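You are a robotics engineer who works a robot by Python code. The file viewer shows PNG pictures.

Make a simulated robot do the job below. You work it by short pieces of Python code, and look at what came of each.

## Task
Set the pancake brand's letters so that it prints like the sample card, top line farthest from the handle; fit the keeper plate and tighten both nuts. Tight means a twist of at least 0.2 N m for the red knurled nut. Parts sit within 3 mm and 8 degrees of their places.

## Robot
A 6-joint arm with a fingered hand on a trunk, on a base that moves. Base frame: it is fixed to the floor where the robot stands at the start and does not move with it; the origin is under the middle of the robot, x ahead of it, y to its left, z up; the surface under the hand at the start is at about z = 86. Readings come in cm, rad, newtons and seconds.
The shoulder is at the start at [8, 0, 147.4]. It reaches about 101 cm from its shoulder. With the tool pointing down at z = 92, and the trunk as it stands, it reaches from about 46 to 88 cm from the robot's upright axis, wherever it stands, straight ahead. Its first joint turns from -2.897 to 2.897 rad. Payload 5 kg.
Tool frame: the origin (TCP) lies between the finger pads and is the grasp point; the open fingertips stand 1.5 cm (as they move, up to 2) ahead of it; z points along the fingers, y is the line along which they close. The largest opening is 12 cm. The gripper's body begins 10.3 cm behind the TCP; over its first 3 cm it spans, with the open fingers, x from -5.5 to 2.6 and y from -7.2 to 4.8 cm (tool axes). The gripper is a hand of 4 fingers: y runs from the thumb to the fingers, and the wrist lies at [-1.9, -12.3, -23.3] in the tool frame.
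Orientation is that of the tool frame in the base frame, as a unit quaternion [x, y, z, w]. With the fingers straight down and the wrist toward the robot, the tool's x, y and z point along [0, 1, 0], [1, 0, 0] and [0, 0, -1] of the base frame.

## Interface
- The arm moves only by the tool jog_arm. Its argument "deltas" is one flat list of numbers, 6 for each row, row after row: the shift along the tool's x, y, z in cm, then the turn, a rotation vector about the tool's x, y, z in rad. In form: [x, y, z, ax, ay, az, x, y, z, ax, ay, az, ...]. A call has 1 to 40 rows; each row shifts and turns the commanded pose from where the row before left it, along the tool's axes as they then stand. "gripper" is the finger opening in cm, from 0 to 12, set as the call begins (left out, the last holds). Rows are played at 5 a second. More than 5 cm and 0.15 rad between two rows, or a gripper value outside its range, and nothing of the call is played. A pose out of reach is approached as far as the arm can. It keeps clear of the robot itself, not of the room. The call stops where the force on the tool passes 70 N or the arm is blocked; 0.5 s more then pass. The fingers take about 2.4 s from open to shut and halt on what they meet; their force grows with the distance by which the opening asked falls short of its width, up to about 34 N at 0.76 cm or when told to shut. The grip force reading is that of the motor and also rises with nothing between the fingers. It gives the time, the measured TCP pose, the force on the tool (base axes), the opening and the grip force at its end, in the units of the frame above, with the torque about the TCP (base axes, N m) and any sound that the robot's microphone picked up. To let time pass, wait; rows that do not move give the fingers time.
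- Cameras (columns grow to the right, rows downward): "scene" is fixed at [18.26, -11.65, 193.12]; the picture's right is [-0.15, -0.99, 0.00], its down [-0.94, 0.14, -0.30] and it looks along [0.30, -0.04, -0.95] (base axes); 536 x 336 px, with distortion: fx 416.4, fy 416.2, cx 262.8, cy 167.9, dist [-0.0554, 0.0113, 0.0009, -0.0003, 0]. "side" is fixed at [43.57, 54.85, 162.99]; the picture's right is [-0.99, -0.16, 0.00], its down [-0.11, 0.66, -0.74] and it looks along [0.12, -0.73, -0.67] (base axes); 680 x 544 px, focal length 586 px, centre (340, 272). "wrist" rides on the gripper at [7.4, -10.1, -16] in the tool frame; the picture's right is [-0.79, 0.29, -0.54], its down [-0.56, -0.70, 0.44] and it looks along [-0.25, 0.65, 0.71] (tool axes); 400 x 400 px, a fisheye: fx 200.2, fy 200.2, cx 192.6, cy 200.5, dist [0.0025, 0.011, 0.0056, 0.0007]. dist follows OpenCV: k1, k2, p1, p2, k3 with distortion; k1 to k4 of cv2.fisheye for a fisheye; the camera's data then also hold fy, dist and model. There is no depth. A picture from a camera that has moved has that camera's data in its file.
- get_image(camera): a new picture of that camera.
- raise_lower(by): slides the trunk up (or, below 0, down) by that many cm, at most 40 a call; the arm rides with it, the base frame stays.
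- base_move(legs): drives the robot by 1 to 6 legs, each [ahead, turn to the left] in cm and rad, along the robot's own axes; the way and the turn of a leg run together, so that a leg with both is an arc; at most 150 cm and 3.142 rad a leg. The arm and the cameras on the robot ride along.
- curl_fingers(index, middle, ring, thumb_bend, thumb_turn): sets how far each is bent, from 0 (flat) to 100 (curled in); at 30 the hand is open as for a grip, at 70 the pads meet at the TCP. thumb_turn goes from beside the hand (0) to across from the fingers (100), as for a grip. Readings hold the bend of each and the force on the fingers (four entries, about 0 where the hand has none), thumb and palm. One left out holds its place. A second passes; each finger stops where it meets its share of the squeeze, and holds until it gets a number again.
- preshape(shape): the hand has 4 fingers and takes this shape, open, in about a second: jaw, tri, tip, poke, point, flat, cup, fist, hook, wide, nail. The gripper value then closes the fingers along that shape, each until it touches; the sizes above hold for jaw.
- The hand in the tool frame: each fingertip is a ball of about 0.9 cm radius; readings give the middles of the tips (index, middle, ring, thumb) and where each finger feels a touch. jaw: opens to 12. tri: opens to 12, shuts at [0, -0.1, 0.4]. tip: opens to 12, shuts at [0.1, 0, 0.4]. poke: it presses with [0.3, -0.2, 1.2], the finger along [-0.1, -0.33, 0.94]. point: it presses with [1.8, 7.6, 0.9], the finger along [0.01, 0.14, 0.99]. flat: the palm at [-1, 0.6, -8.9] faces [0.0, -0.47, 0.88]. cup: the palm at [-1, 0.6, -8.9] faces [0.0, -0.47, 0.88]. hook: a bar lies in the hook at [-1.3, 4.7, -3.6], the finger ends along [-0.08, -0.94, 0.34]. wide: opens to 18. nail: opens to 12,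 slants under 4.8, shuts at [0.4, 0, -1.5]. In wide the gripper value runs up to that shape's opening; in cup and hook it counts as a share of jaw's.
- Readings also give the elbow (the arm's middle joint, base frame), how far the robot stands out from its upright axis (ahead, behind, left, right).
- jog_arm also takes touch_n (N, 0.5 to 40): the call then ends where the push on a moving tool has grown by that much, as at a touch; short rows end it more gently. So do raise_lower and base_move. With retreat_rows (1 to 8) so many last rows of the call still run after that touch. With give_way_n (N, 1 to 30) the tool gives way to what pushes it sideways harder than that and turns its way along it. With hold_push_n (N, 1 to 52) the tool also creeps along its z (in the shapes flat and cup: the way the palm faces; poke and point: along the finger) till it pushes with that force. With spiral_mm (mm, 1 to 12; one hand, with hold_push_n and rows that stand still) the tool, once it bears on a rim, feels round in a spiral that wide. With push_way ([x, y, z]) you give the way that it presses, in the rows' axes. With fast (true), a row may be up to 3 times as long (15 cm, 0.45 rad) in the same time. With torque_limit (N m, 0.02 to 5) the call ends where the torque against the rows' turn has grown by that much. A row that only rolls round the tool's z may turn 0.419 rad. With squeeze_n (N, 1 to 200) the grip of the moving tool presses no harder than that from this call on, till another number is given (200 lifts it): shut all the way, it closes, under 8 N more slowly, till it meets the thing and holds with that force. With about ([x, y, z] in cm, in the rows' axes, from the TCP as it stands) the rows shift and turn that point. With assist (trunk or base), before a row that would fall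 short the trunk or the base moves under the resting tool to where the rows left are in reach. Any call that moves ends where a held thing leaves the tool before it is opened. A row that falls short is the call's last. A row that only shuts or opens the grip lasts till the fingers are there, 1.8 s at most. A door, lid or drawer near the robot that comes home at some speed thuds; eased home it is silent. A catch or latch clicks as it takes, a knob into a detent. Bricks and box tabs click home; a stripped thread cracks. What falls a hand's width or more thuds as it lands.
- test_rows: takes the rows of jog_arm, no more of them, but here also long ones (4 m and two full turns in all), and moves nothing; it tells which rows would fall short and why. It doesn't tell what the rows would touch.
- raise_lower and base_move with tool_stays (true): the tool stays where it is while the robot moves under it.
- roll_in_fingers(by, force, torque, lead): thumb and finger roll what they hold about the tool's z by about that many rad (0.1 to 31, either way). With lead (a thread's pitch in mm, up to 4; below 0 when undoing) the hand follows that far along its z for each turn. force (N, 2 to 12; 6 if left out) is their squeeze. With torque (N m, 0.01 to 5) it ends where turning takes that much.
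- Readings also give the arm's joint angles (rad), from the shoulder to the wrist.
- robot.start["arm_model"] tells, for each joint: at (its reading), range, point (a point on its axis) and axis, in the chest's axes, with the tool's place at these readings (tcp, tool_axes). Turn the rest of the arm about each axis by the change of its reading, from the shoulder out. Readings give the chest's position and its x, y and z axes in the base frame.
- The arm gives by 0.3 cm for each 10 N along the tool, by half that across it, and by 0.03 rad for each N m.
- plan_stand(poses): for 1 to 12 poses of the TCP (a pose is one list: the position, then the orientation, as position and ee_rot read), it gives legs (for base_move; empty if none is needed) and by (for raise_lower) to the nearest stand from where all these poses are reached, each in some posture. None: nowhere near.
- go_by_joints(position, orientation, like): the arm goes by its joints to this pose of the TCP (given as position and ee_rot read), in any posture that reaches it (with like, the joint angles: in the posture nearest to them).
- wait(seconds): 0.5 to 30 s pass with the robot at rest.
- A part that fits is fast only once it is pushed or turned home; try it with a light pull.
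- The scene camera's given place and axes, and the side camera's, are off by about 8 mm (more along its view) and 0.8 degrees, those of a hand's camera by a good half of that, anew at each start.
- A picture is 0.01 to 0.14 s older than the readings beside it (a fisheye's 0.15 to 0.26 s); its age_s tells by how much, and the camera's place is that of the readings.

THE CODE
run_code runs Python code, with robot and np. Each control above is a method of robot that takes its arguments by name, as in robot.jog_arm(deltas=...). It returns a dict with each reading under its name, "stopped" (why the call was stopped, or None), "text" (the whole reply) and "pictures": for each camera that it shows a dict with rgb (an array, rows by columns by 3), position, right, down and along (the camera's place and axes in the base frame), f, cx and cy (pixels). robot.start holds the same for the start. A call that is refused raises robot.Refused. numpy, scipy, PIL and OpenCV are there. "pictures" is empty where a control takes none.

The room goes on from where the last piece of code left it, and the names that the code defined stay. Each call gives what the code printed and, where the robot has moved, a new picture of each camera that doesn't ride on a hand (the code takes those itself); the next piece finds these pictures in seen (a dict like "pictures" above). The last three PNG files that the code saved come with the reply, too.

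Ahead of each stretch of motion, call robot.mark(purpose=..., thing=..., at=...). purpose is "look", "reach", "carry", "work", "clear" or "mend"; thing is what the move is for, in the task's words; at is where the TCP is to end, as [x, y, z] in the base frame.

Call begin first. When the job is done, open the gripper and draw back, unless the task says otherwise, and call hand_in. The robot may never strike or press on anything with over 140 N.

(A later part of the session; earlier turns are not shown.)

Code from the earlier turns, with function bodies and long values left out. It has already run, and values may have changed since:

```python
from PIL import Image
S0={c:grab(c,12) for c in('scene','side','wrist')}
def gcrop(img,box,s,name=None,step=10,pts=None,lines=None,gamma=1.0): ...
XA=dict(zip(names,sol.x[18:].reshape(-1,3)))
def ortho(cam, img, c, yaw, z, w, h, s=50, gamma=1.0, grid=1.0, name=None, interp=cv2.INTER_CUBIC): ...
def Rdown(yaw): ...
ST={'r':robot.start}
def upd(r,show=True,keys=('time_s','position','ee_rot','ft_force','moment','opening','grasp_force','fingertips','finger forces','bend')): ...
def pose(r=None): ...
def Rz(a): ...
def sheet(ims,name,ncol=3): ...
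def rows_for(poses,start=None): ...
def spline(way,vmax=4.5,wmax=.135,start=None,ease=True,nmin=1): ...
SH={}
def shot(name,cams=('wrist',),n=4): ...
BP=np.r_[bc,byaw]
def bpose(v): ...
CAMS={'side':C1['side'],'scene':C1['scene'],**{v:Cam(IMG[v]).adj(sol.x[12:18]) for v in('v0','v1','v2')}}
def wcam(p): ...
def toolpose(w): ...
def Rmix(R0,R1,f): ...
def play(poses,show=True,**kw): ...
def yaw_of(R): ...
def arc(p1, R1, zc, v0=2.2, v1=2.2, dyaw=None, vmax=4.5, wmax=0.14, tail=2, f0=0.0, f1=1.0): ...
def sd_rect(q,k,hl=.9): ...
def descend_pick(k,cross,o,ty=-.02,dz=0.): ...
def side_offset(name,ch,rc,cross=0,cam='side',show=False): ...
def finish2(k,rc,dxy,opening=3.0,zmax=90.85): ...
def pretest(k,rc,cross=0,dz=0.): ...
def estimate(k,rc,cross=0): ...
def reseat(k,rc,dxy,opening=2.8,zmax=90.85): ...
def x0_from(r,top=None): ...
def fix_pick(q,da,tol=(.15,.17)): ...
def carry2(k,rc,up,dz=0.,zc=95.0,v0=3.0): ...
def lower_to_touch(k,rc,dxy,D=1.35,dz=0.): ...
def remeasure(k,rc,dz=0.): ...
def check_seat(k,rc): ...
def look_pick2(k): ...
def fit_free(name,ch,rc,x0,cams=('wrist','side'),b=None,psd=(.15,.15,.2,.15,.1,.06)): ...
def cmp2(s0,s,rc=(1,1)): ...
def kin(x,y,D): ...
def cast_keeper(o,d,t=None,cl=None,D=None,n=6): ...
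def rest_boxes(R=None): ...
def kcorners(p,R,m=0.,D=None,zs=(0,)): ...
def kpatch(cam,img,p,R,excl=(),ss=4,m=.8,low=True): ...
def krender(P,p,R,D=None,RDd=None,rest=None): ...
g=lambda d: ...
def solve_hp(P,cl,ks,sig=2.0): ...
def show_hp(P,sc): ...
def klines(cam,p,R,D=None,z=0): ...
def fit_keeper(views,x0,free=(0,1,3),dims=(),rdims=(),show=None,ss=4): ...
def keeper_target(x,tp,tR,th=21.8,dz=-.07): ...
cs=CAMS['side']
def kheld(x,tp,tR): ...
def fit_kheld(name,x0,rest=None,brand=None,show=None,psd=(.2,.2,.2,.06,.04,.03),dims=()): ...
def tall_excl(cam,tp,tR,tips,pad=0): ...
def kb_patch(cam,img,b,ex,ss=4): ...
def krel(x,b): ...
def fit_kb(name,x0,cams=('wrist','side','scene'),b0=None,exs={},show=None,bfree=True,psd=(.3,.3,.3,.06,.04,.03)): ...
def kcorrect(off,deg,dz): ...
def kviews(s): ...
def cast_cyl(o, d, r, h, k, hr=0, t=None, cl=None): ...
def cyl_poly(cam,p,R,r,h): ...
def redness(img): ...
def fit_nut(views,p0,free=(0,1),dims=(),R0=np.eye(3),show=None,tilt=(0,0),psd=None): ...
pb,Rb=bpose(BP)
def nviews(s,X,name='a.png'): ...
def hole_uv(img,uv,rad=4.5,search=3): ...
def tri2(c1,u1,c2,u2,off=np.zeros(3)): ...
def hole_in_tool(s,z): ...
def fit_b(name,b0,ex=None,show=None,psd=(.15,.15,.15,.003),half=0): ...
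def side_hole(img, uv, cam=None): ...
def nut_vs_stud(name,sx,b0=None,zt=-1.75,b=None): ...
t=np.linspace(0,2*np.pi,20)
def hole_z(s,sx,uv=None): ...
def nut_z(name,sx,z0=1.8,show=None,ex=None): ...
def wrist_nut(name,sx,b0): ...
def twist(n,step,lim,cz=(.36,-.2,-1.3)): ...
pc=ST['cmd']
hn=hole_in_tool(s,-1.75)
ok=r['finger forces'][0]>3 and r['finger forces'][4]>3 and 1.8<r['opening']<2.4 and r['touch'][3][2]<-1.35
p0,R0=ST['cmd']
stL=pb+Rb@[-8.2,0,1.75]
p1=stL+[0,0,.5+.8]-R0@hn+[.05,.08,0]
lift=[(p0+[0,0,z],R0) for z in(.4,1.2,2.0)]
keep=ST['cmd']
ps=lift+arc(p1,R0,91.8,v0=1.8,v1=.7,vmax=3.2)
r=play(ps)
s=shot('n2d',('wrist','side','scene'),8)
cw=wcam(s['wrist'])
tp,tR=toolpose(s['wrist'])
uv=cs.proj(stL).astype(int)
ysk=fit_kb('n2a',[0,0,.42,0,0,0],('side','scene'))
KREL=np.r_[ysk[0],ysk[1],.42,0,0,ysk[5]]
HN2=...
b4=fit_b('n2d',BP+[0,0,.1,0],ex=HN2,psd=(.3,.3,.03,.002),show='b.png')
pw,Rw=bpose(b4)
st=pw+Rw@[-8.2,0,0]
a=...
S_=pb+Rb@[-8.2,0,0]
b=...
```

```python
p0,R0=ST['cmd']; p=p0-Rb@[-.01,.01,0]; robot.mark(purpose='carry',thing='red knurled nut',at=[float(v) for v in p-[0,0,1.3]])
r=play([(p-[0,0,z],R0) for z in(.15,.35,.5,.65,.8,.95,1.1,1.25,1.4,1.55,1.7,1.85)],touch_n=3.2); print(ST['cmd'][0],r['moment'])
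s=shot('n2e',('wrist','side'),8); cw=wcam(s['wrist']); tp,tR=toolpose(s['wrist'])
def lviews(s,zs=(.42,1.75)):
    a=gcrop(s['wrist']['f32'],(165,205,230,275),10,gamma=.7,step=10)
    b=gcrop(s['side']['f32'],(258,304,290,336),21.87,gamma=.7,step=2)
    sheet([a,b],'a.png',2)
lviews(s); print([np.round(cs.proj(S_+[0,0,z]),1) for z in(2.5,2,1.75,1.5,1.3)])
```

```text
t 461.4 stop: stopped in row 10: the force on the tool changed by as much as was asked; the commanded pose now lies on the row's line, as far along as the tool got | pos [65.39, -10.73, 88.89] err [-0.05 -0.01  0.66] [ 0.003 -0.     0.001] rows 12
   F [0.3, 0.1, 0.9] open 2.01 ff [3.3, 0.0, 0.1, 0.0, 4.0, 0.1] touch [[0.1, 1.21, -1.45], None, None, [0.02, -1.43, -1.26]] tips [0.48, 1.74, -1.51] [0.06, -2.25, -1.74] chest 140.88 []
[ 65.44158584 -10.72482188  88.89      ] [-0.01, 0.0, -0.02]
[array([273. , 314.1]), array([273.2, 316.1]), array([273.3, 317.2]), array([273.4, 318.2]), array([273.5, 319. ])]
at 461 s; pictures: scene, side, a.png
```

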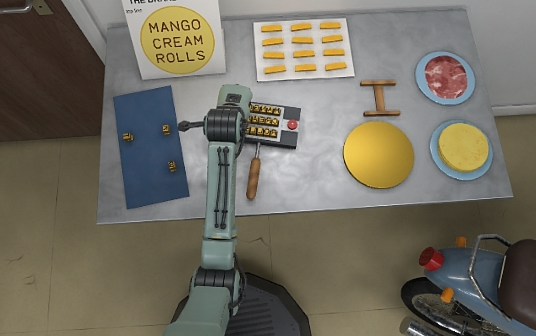

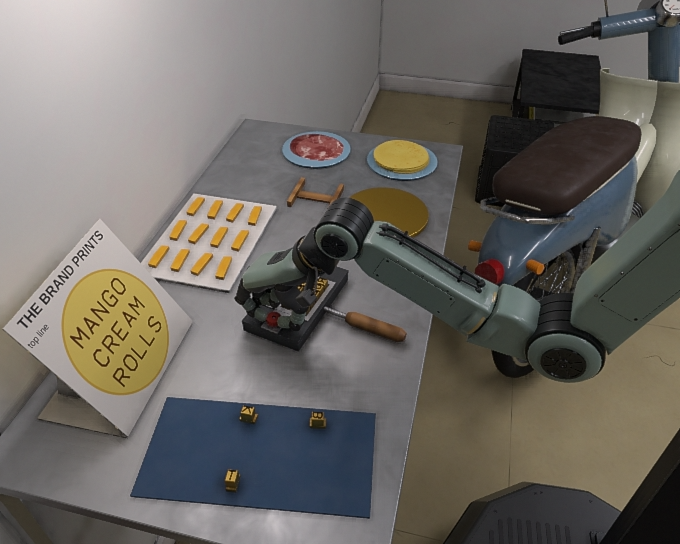

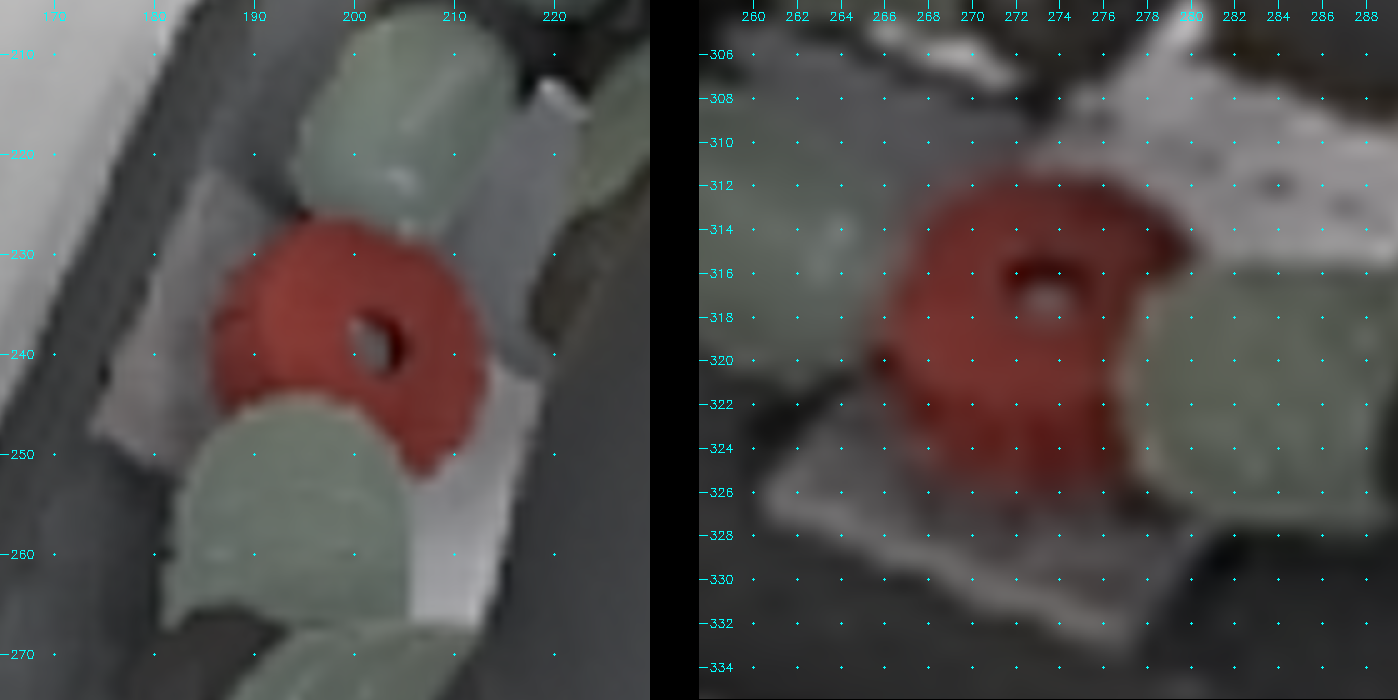

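```python
robot.mark(purpose='work',thing='red knurled nut',at=[float(v) for v in pose()[0]-[0,0,.27]])
r=upd(robot.roll_in_fingers(by=17,force=6,torque=.12,lead=1.0),False); print(r['text'][:420],'...',r['text'][-140:])
s=shot('n2f',('wrist','side'),8); lviews(s)
```

```text
time_s: 520.7
position: [65.41, -10.67, 88.6]
ee_rot: [0.801, 0.598, 0.001, -0.001]
ft_force: [-1.1, 0.3, 0.3]
moment: [0.02, -0.03, -0.01]
opening: 2.71
grasp_force: 0.1
shape: nail
bend: [72.0, 93.0, 95.0, 48.0, 100.0]
finger forces: [0.0, 0.1, 0.1, 0.0, 0.6, 0.1]
fingertips: [[0.84, 2.16, -1.44], [-1.12, -0.27, -5.53], [-3.25, -0.86, -6.56], [-0.2, -2.41, -1.66]]
touch: [-, -, -, [-0.16, -1.47, -1.5]]
joint angles ... st position: [0.05, -0.09, 140.89]
chest axes: [[1.0, 0.0001, 0.0], [-0.0001, 1.0, 0.0], [0.0, 0.0, 1.0]]
fingers rolled: 16.982
strokes: 30
at 521 s; pictures: scene, side, a.png
```

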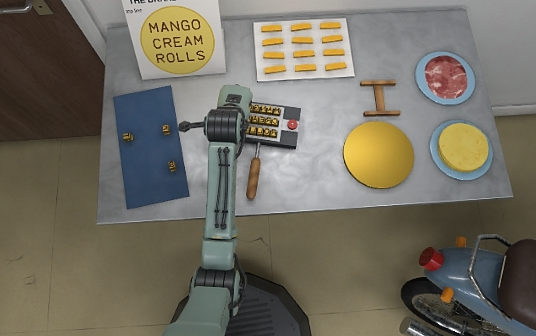

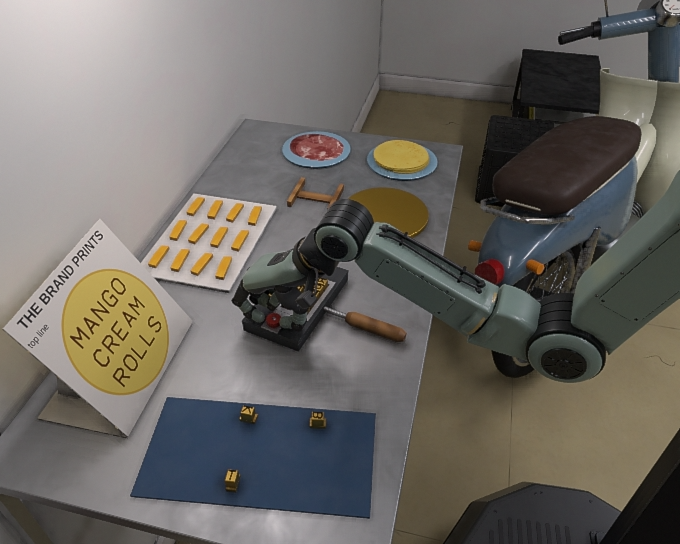

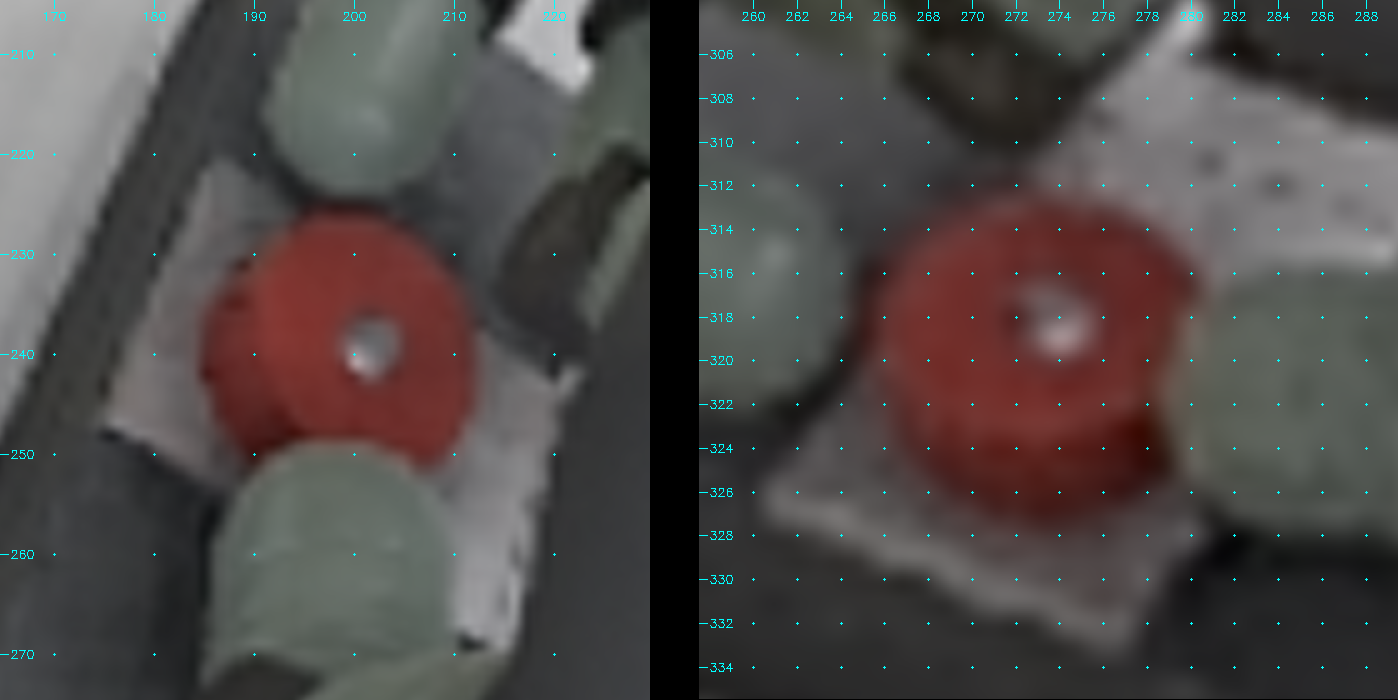

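```python
robot.mark(purpose='work',thing='red knurled nut',at=[float(v) for v in pose()[0]-[0,0,.08]])
r=upd(robot.roll_in_fingers(by=10,force=6,torque=.12,lead=1.0),False); print(r['text'][:420],'...',r['text'][-140:])
s=shot('n2g',('wrist','side'),8); lviews(s); print(np.degrees(yaw_of(pose()[1])),np.round(pose()[1],3))
```

```text
time_s: 546.3
position: [65.61, -10.61, 88.68]
ee_rot: [0.798, 0.603, 0.002, 0.002]
ft_force: [-0.8, 0.6, 0.7]
moment: [0.01, 0.0, 0.0]
opening: 4.16
grasp_force: 0.0
shape: nail
bend: [67.0, 93.0, 95.0, 48.0, 100.0]
finger forces: [0.1, 0.0, 0.1, 0.0, 0.1, 0.0]
fingertips: [[0.34, 3.04, -1.5], [-1.02, -0.4, -5.58], [-3.3, -0.9, -6.51], [0.35, -3.19, -1.6]]
joint angles: [0.201, 0.232, 0.0, 1.738, -0.047, -1.323, 0.0 ... , 0.0, 0.0], [0.0, 1.0, 0.0], [0.0, 0.0, 1.0]]
fingers rolled: 4.014
strokes: 7
stopped: the twist at the wrist rose to the torque asked for
-15.847884487243562 [[ 0.273  0.962  0.006]
 [ 0.962 -0.273 -0.001]
 [ 0.001  0.006 -1.   ]]
at 546 s; pictures: scene, side, a.png
```

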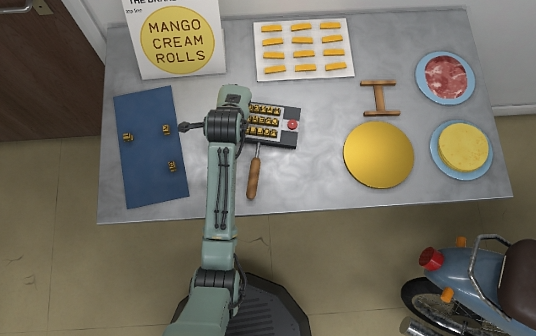

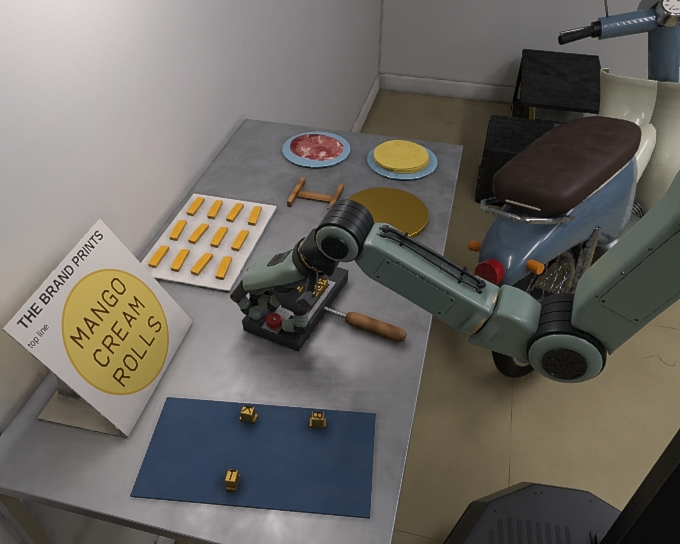

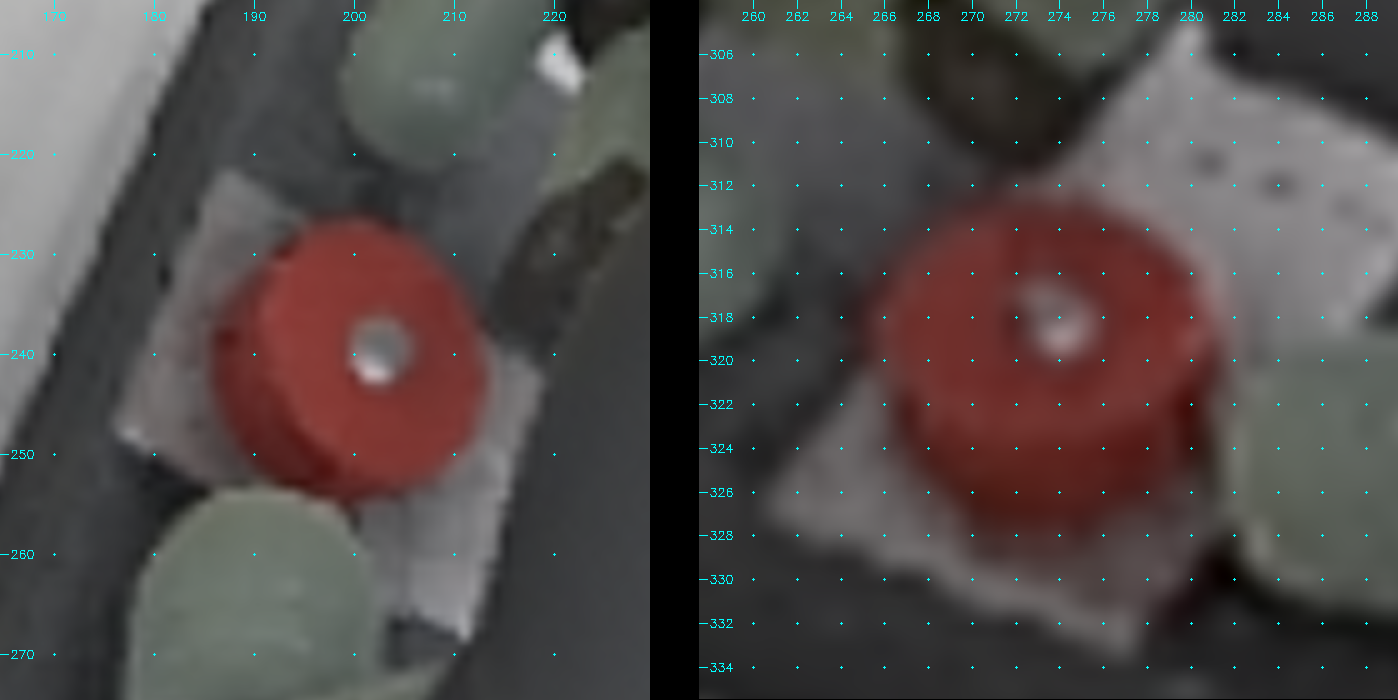

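```python
cw=wcam(s['wrist']); tp,tR=toolpose(s['wrist']); u=np.array([201.9,239.5]); d=tR.T@cw.ray(u); o=tR.T@(cw.pos-tp); hn=o+d*(-1.62-o[2])/d[2]; print(hn)
ST['cmd']=pose(r); p0,R0=ST['cmd']; c=p0+R0@hn; R1=Rz(.3)@R0; p1=c-R1@[.3,-.08,-1.66]
robot.mark(purpose='work',thing='red knurled nut',at=[float(v) for v in p1])
r=play([(p0+(p1-p0)*f,Rz(.3*f)@R0) for f in(.25,.65,1)],show=False)
r=play([(p1,R1)]*3,gripper=0,squeeze_n=24); print(r['moment'])
s=shot('n2h',('wrist','side'),4); lviews(s)
```

```text
[ 0.00917997 -0.08668277 -1.62      ]
t 549.3 stop: None | pos [65.42, -11.02, 88.51] err [-0.2  -0.15 -0.13] [ 0.001  0.004 -0.001] rows 3
   F [-0.33, -0.22, 0.54] open 1.89 ff [19.9, 0.0, 0.0, 0.0, 20.6, 0.1] touch [[0.5, 1.22, -1.24], None, None, [0.14, -1.38, -0.7]] tips [0.56, 1.87, -1.51] [0.44, -2.1, -1.63] chest 141.04 []
[0.01, 0.05, -0.15]
at 549 s; pictures: scene, side, a.png
```

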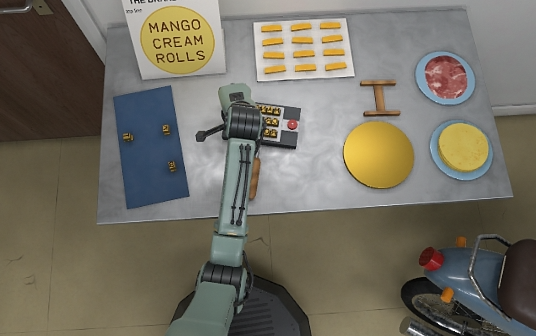

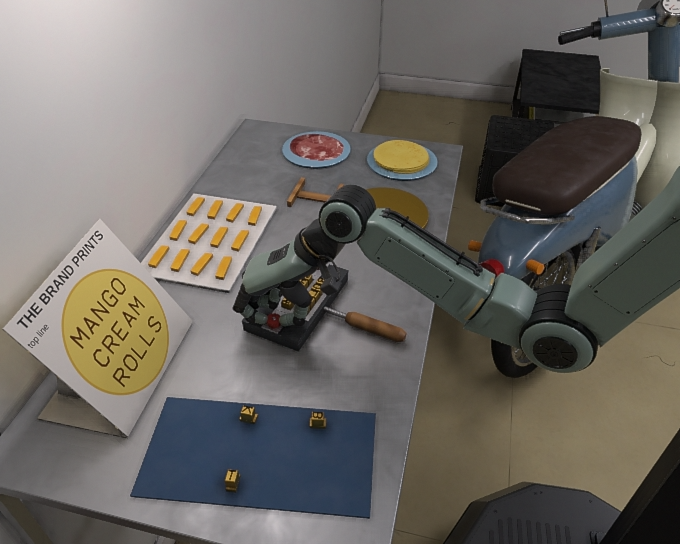

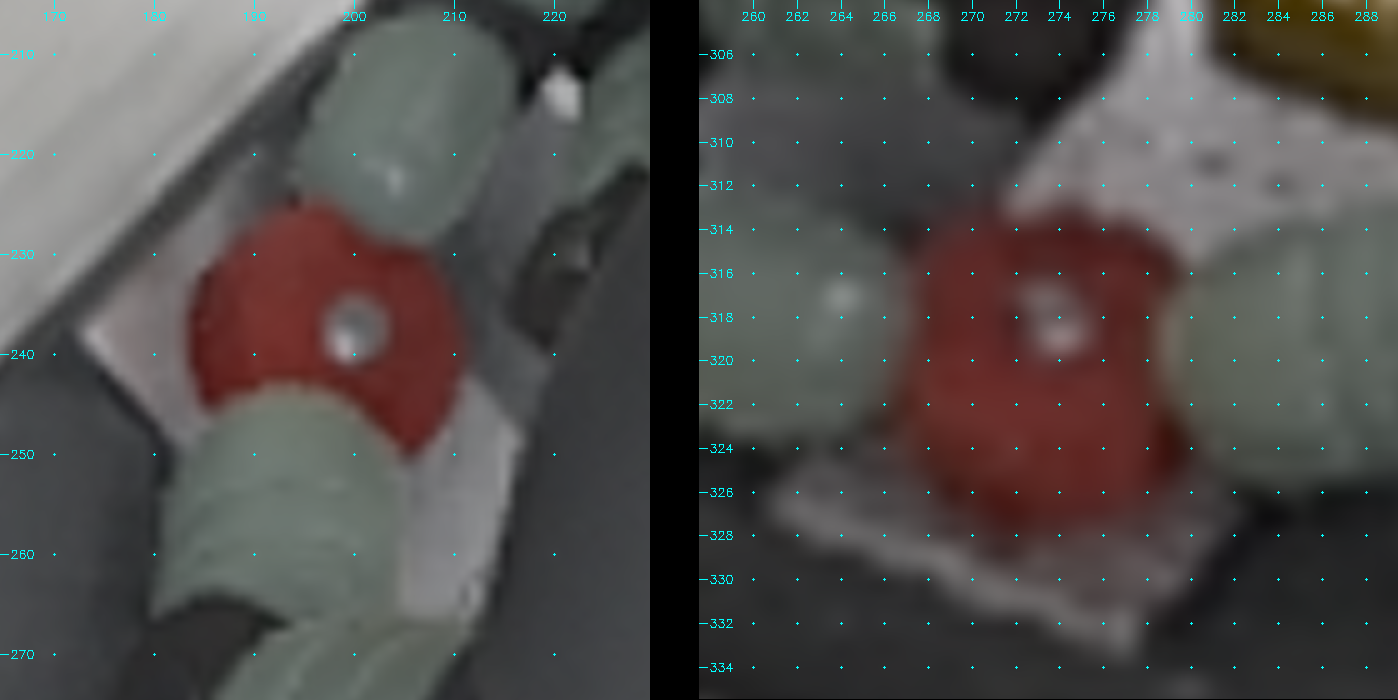

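```python
r=twist(18,.04,.46,cz=(.3,-.1,-1.3))
s=shot('n2i',('wrist','side'),4); lviews(s)
```

```text
t 555.2 None | turned 0.705 M [-0.01, 0.0, 0.35] F [4.0, 1.2, 2.8] open 1.71 [26.3, 0.2, 0.0, 0.1, 21.5, 0.1] [0.66, 1.71, -1.38] [0.44, -2.1, -1.63] [[0.04, 1.07, -0.7], None, None, [0.07, -1.41, -0.71]] []
at 555 s; pictures: scene, side, a.png
```

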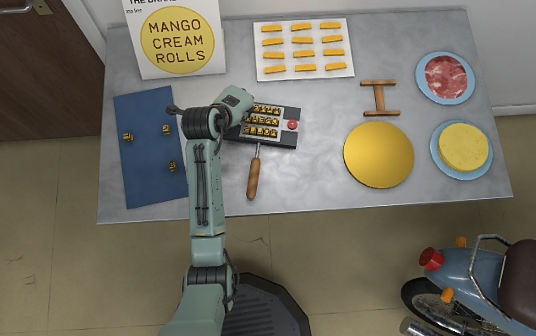

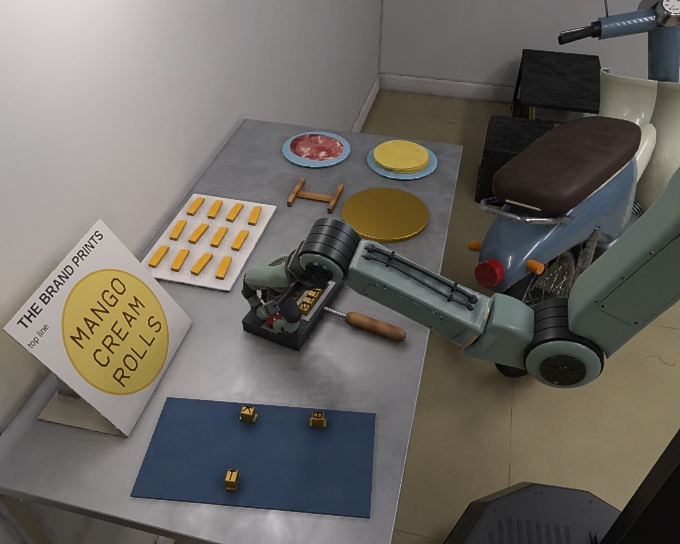

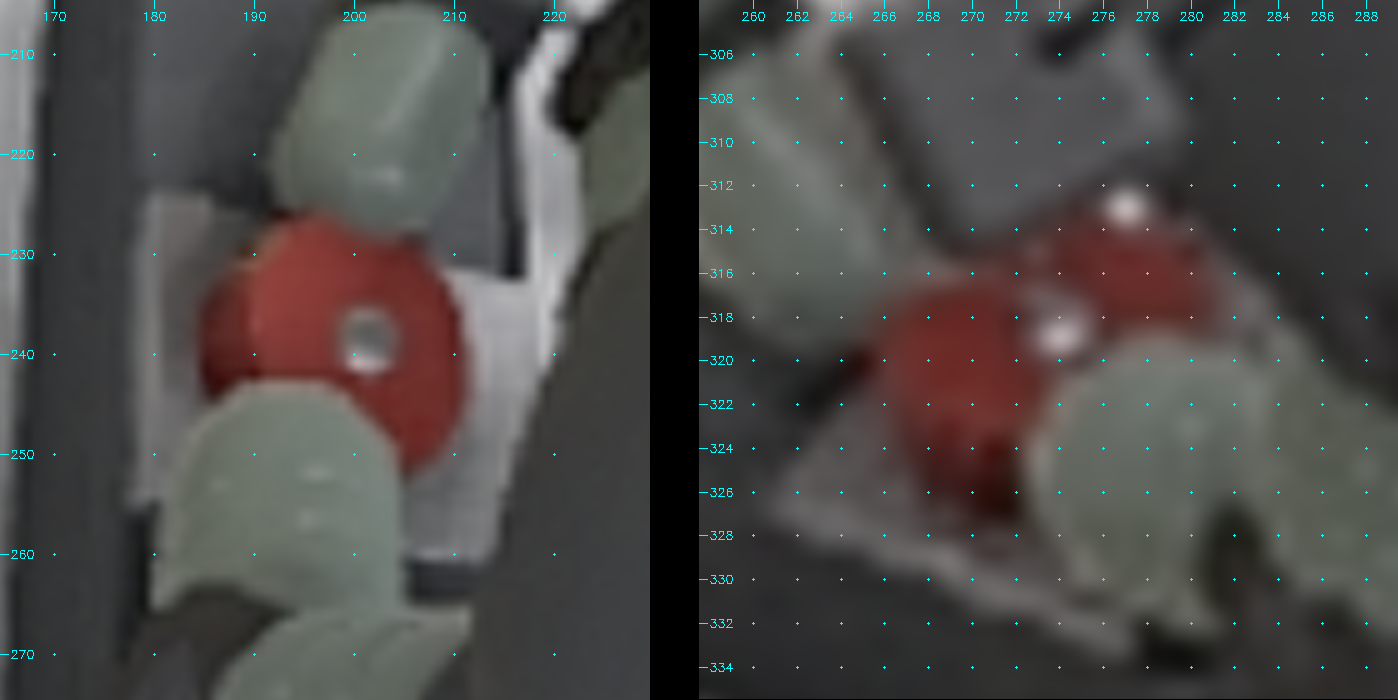

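```python
p0,R0=ST['cmd']; robot.mark(purpose='clear',thing='red knurled nut',at=[float(v) for v in p0+[0,0,4]])
r=play([(p0,R0)],gripper=3.9); print(r['moment'])
s=shot('n2j',('wrist',),6)
r=play([(p0+[0,0,z],R0) for z in(.4,1.5,3,4)])
s=shot('f0',('wrist','side'),8)
Image.fromarray(np.hstack([gcrop(SH['n2j']['wrist']['f32'],(165,205,230,275),10,gamma=.7,step=10),gcrop(s['side']['f32'],(258,304,290,336),21.88,gamma=.7,step=2)[:700]])).save('a.png')
```

```text
t 556.6 stop: None | pos [65.2, -10.91, 88.47] err [-0.19 -0.04 -0.17] [0.003 0.    0.004] rows 1
   F [1.21, 0.75, 0.63] open 3.9 ff [0.1, 0.0, 0.0, 0.0, 0.0, 0.0] touch None tips [0.26, 2.89, -1.53] [0.3, -3.04, -1.67] chest 141.04 []
[-0.02, -0.02, 0.01]
t 557.9 stop: None | pos [65.05, -10.92, 92.32] err [-0.34 -0.05 -0.32] [0.003 0.    0.004] rows 4
   F [0.5, -0.8, 0.0] open 3.9 ff [0.0, 0.0, 0.1, 0.1, 0.0, 0.0] touch None tips [0.26, 2.89, -1.53] [0.24, -2.88, -1.66] chest 141.04 []
at 558 s; pictures: scene, side, a.png
```

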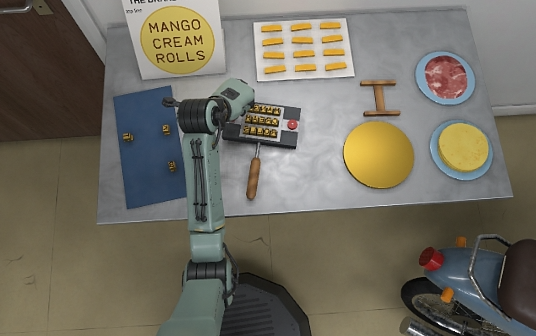

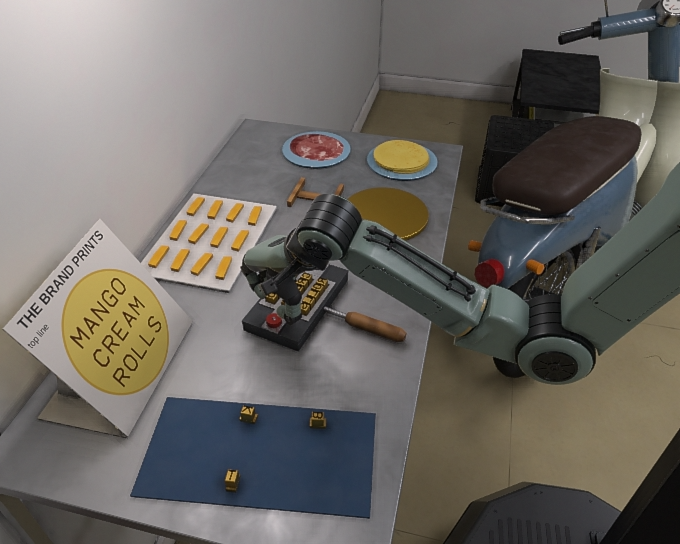

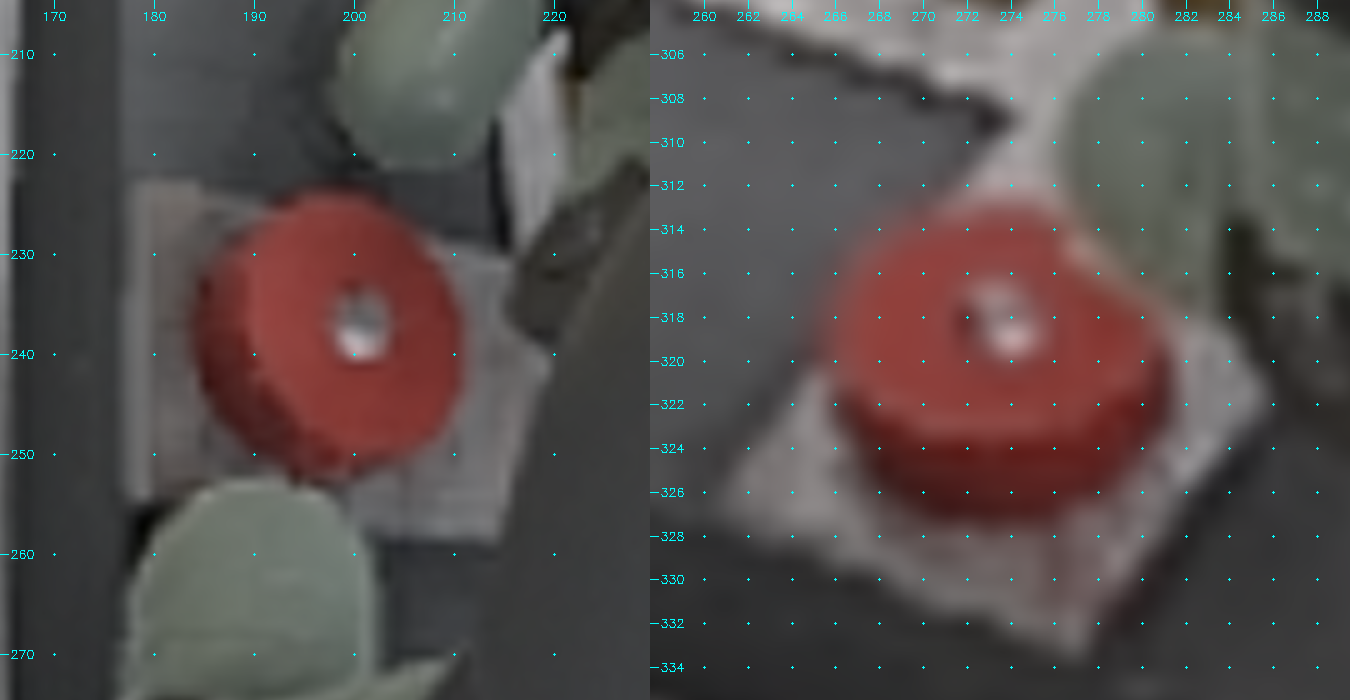

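```python
p0,R0=ST['cmd']; R1=Rdown(np.radians(-10)); p1=np.array([56.,1.,106.])
ps=spline([(p0+[-1,1.5,4.5],Rmix(R0,R1,.2)),(p1,R1)],vmax=3.5); ps+=[ps[-1]]*2
print(robot.test_rows(deltas=rows_for(ps))['text'][:60])
robot.mark(purpose='clear',thing='pancake brand',at=[float(v) for v in p1]); r=play(ps,gripper=12)
s=shot('f1',('scene','side','wrist'),10)
a=ortho(CAMS['scene'],s['scene']['f32'],BP[:2],BP[3],90.55,23,13,30,gamma=.7,grid=0); b=ortho(wcam(s['wrist']),s['wrist']['f32'],BP[:2],BP[3],90.6,23,13,30,gamma=.7,grid=0)
uv=cs.proj(BP[:3]+[0,0,1]).astype(int); c=gcrop(s['side']['f32'],(uv[0]-58,uv[1]-45,uv[0]+57,uv[1]+40),12,gamma=.65,step=0)
Image.fromarray(np.vstack([np.hstack([a[:,::-1],b[:,::-1]]),c])).save('a.png')
Image.fromarray(np.vstack([gcrop(g(S0['scene']),(80,0,536,240),2.6,step=0),gcrop(s['scene']['f32'],(80,0,536,240),2.6,step=0)])).save('b.png')
```

```text
every row is in reach
fingertips at the last pose, as now be
t 560.3 stop: None | pos [55.76, 0.76, 105.85] err [-0.24 -0.24 -0.15] [0.002 0.001 0.006] rows 11
   F [-0.48, 0.49, 0.2] open 11.29 ff [0.0, 0.0, 0.0, 0.1, 0.1, 0.0] touch None tips [0.07, 6.68, 0.46] [0.05, -7.02, 0.24] chest 141.04 []
at 578 s; pictures: scene, side, a.png, b.png
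```

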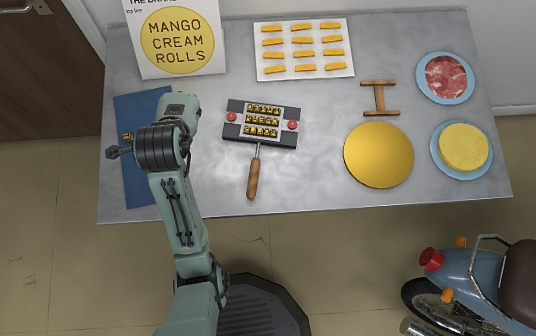

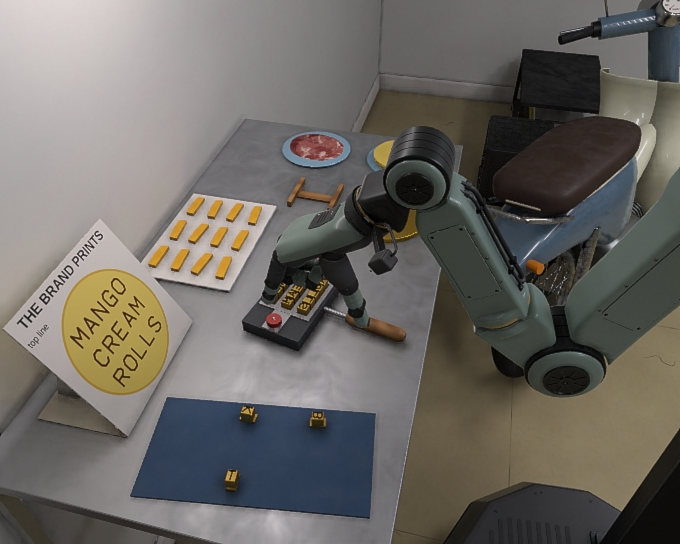

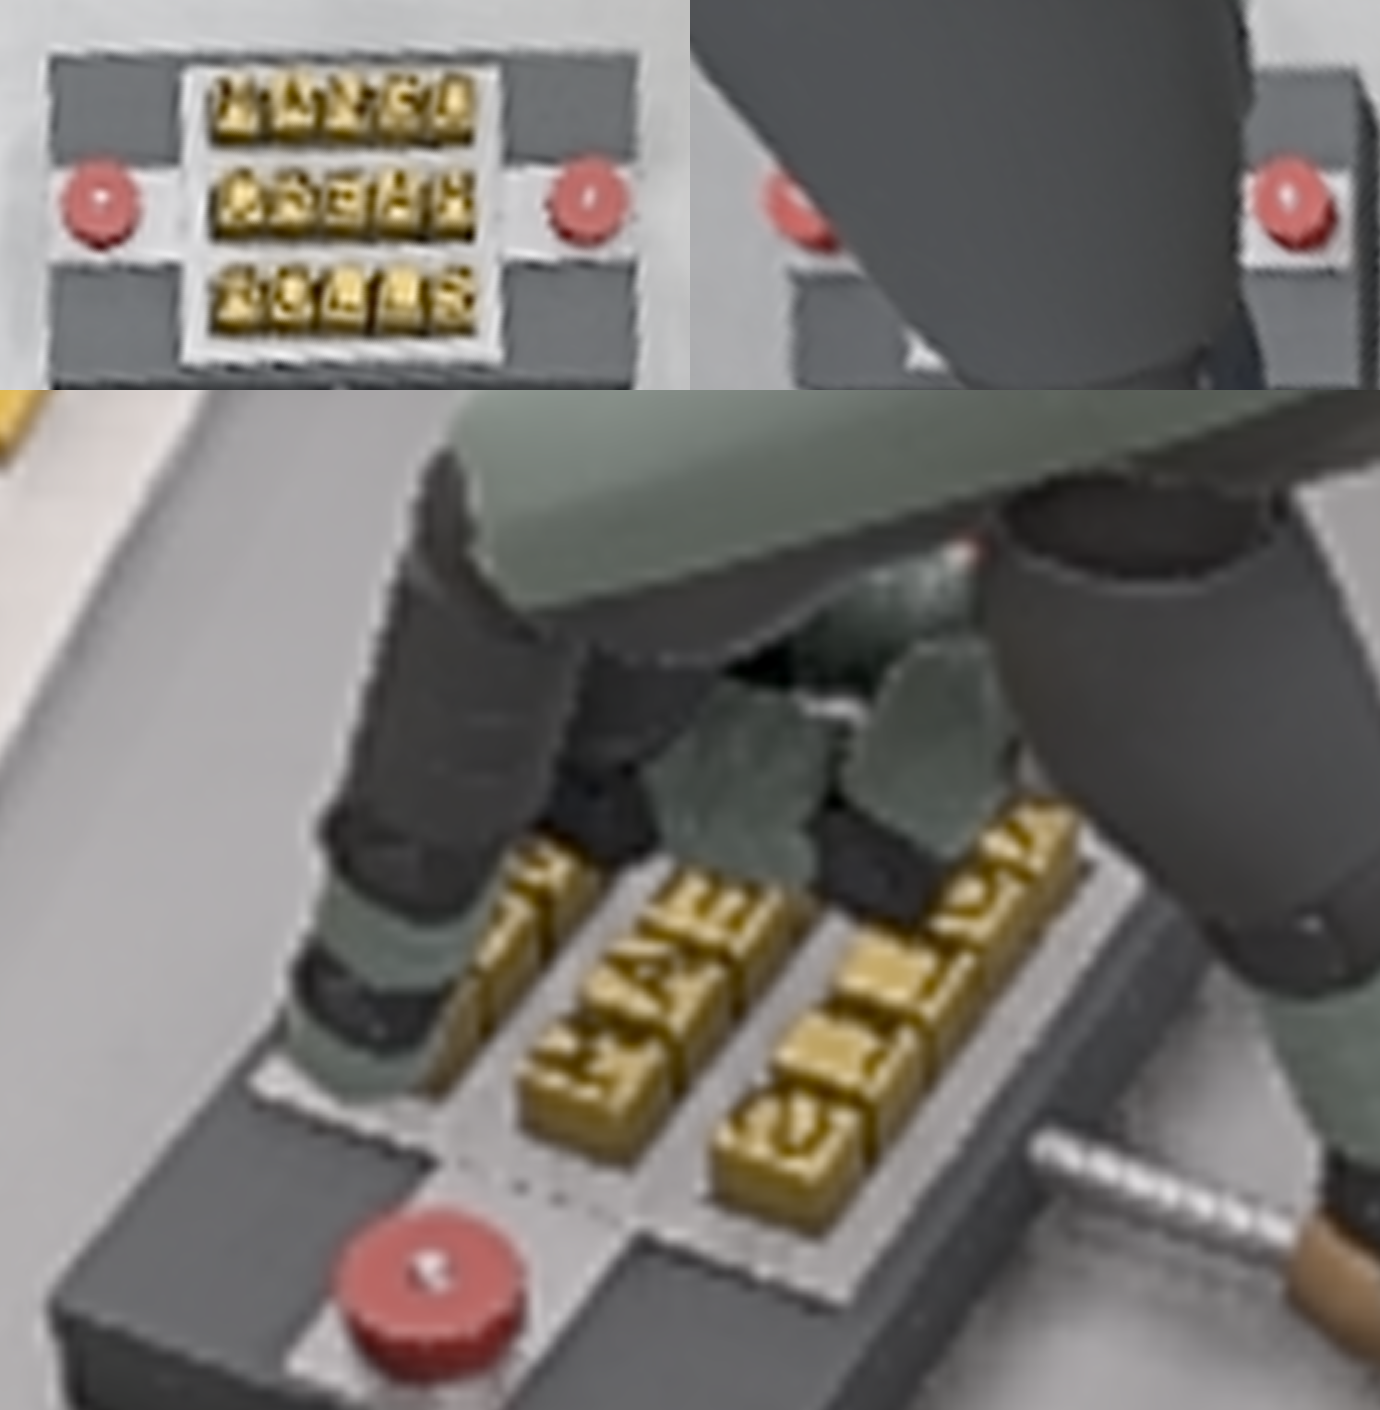

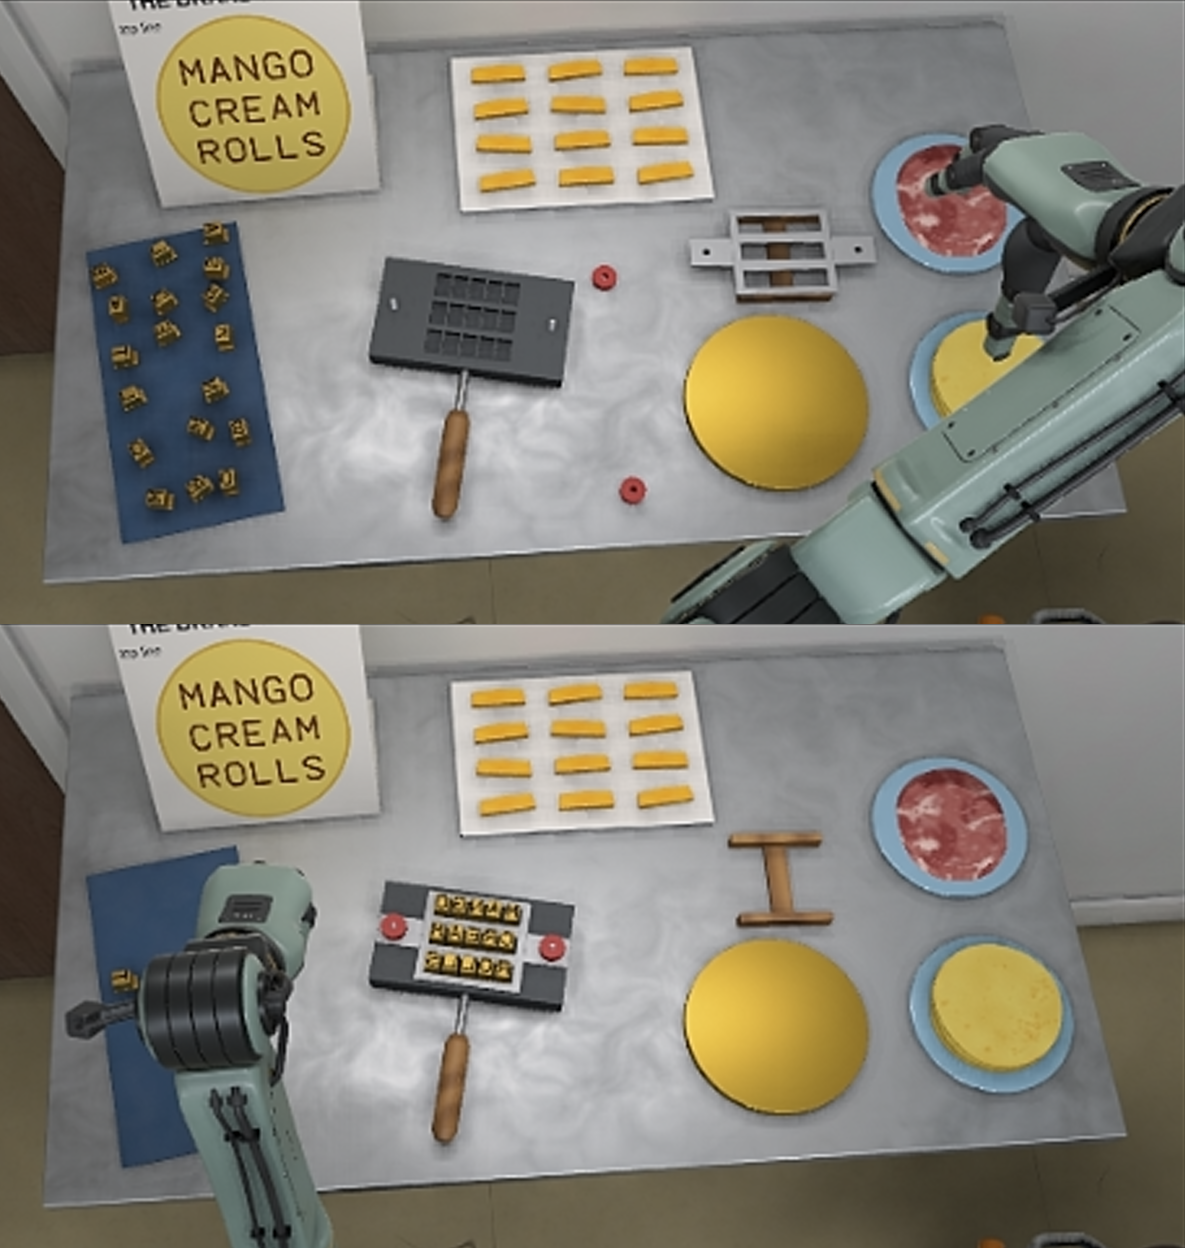

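Request:
hand_in()

```text
Handed in.
```

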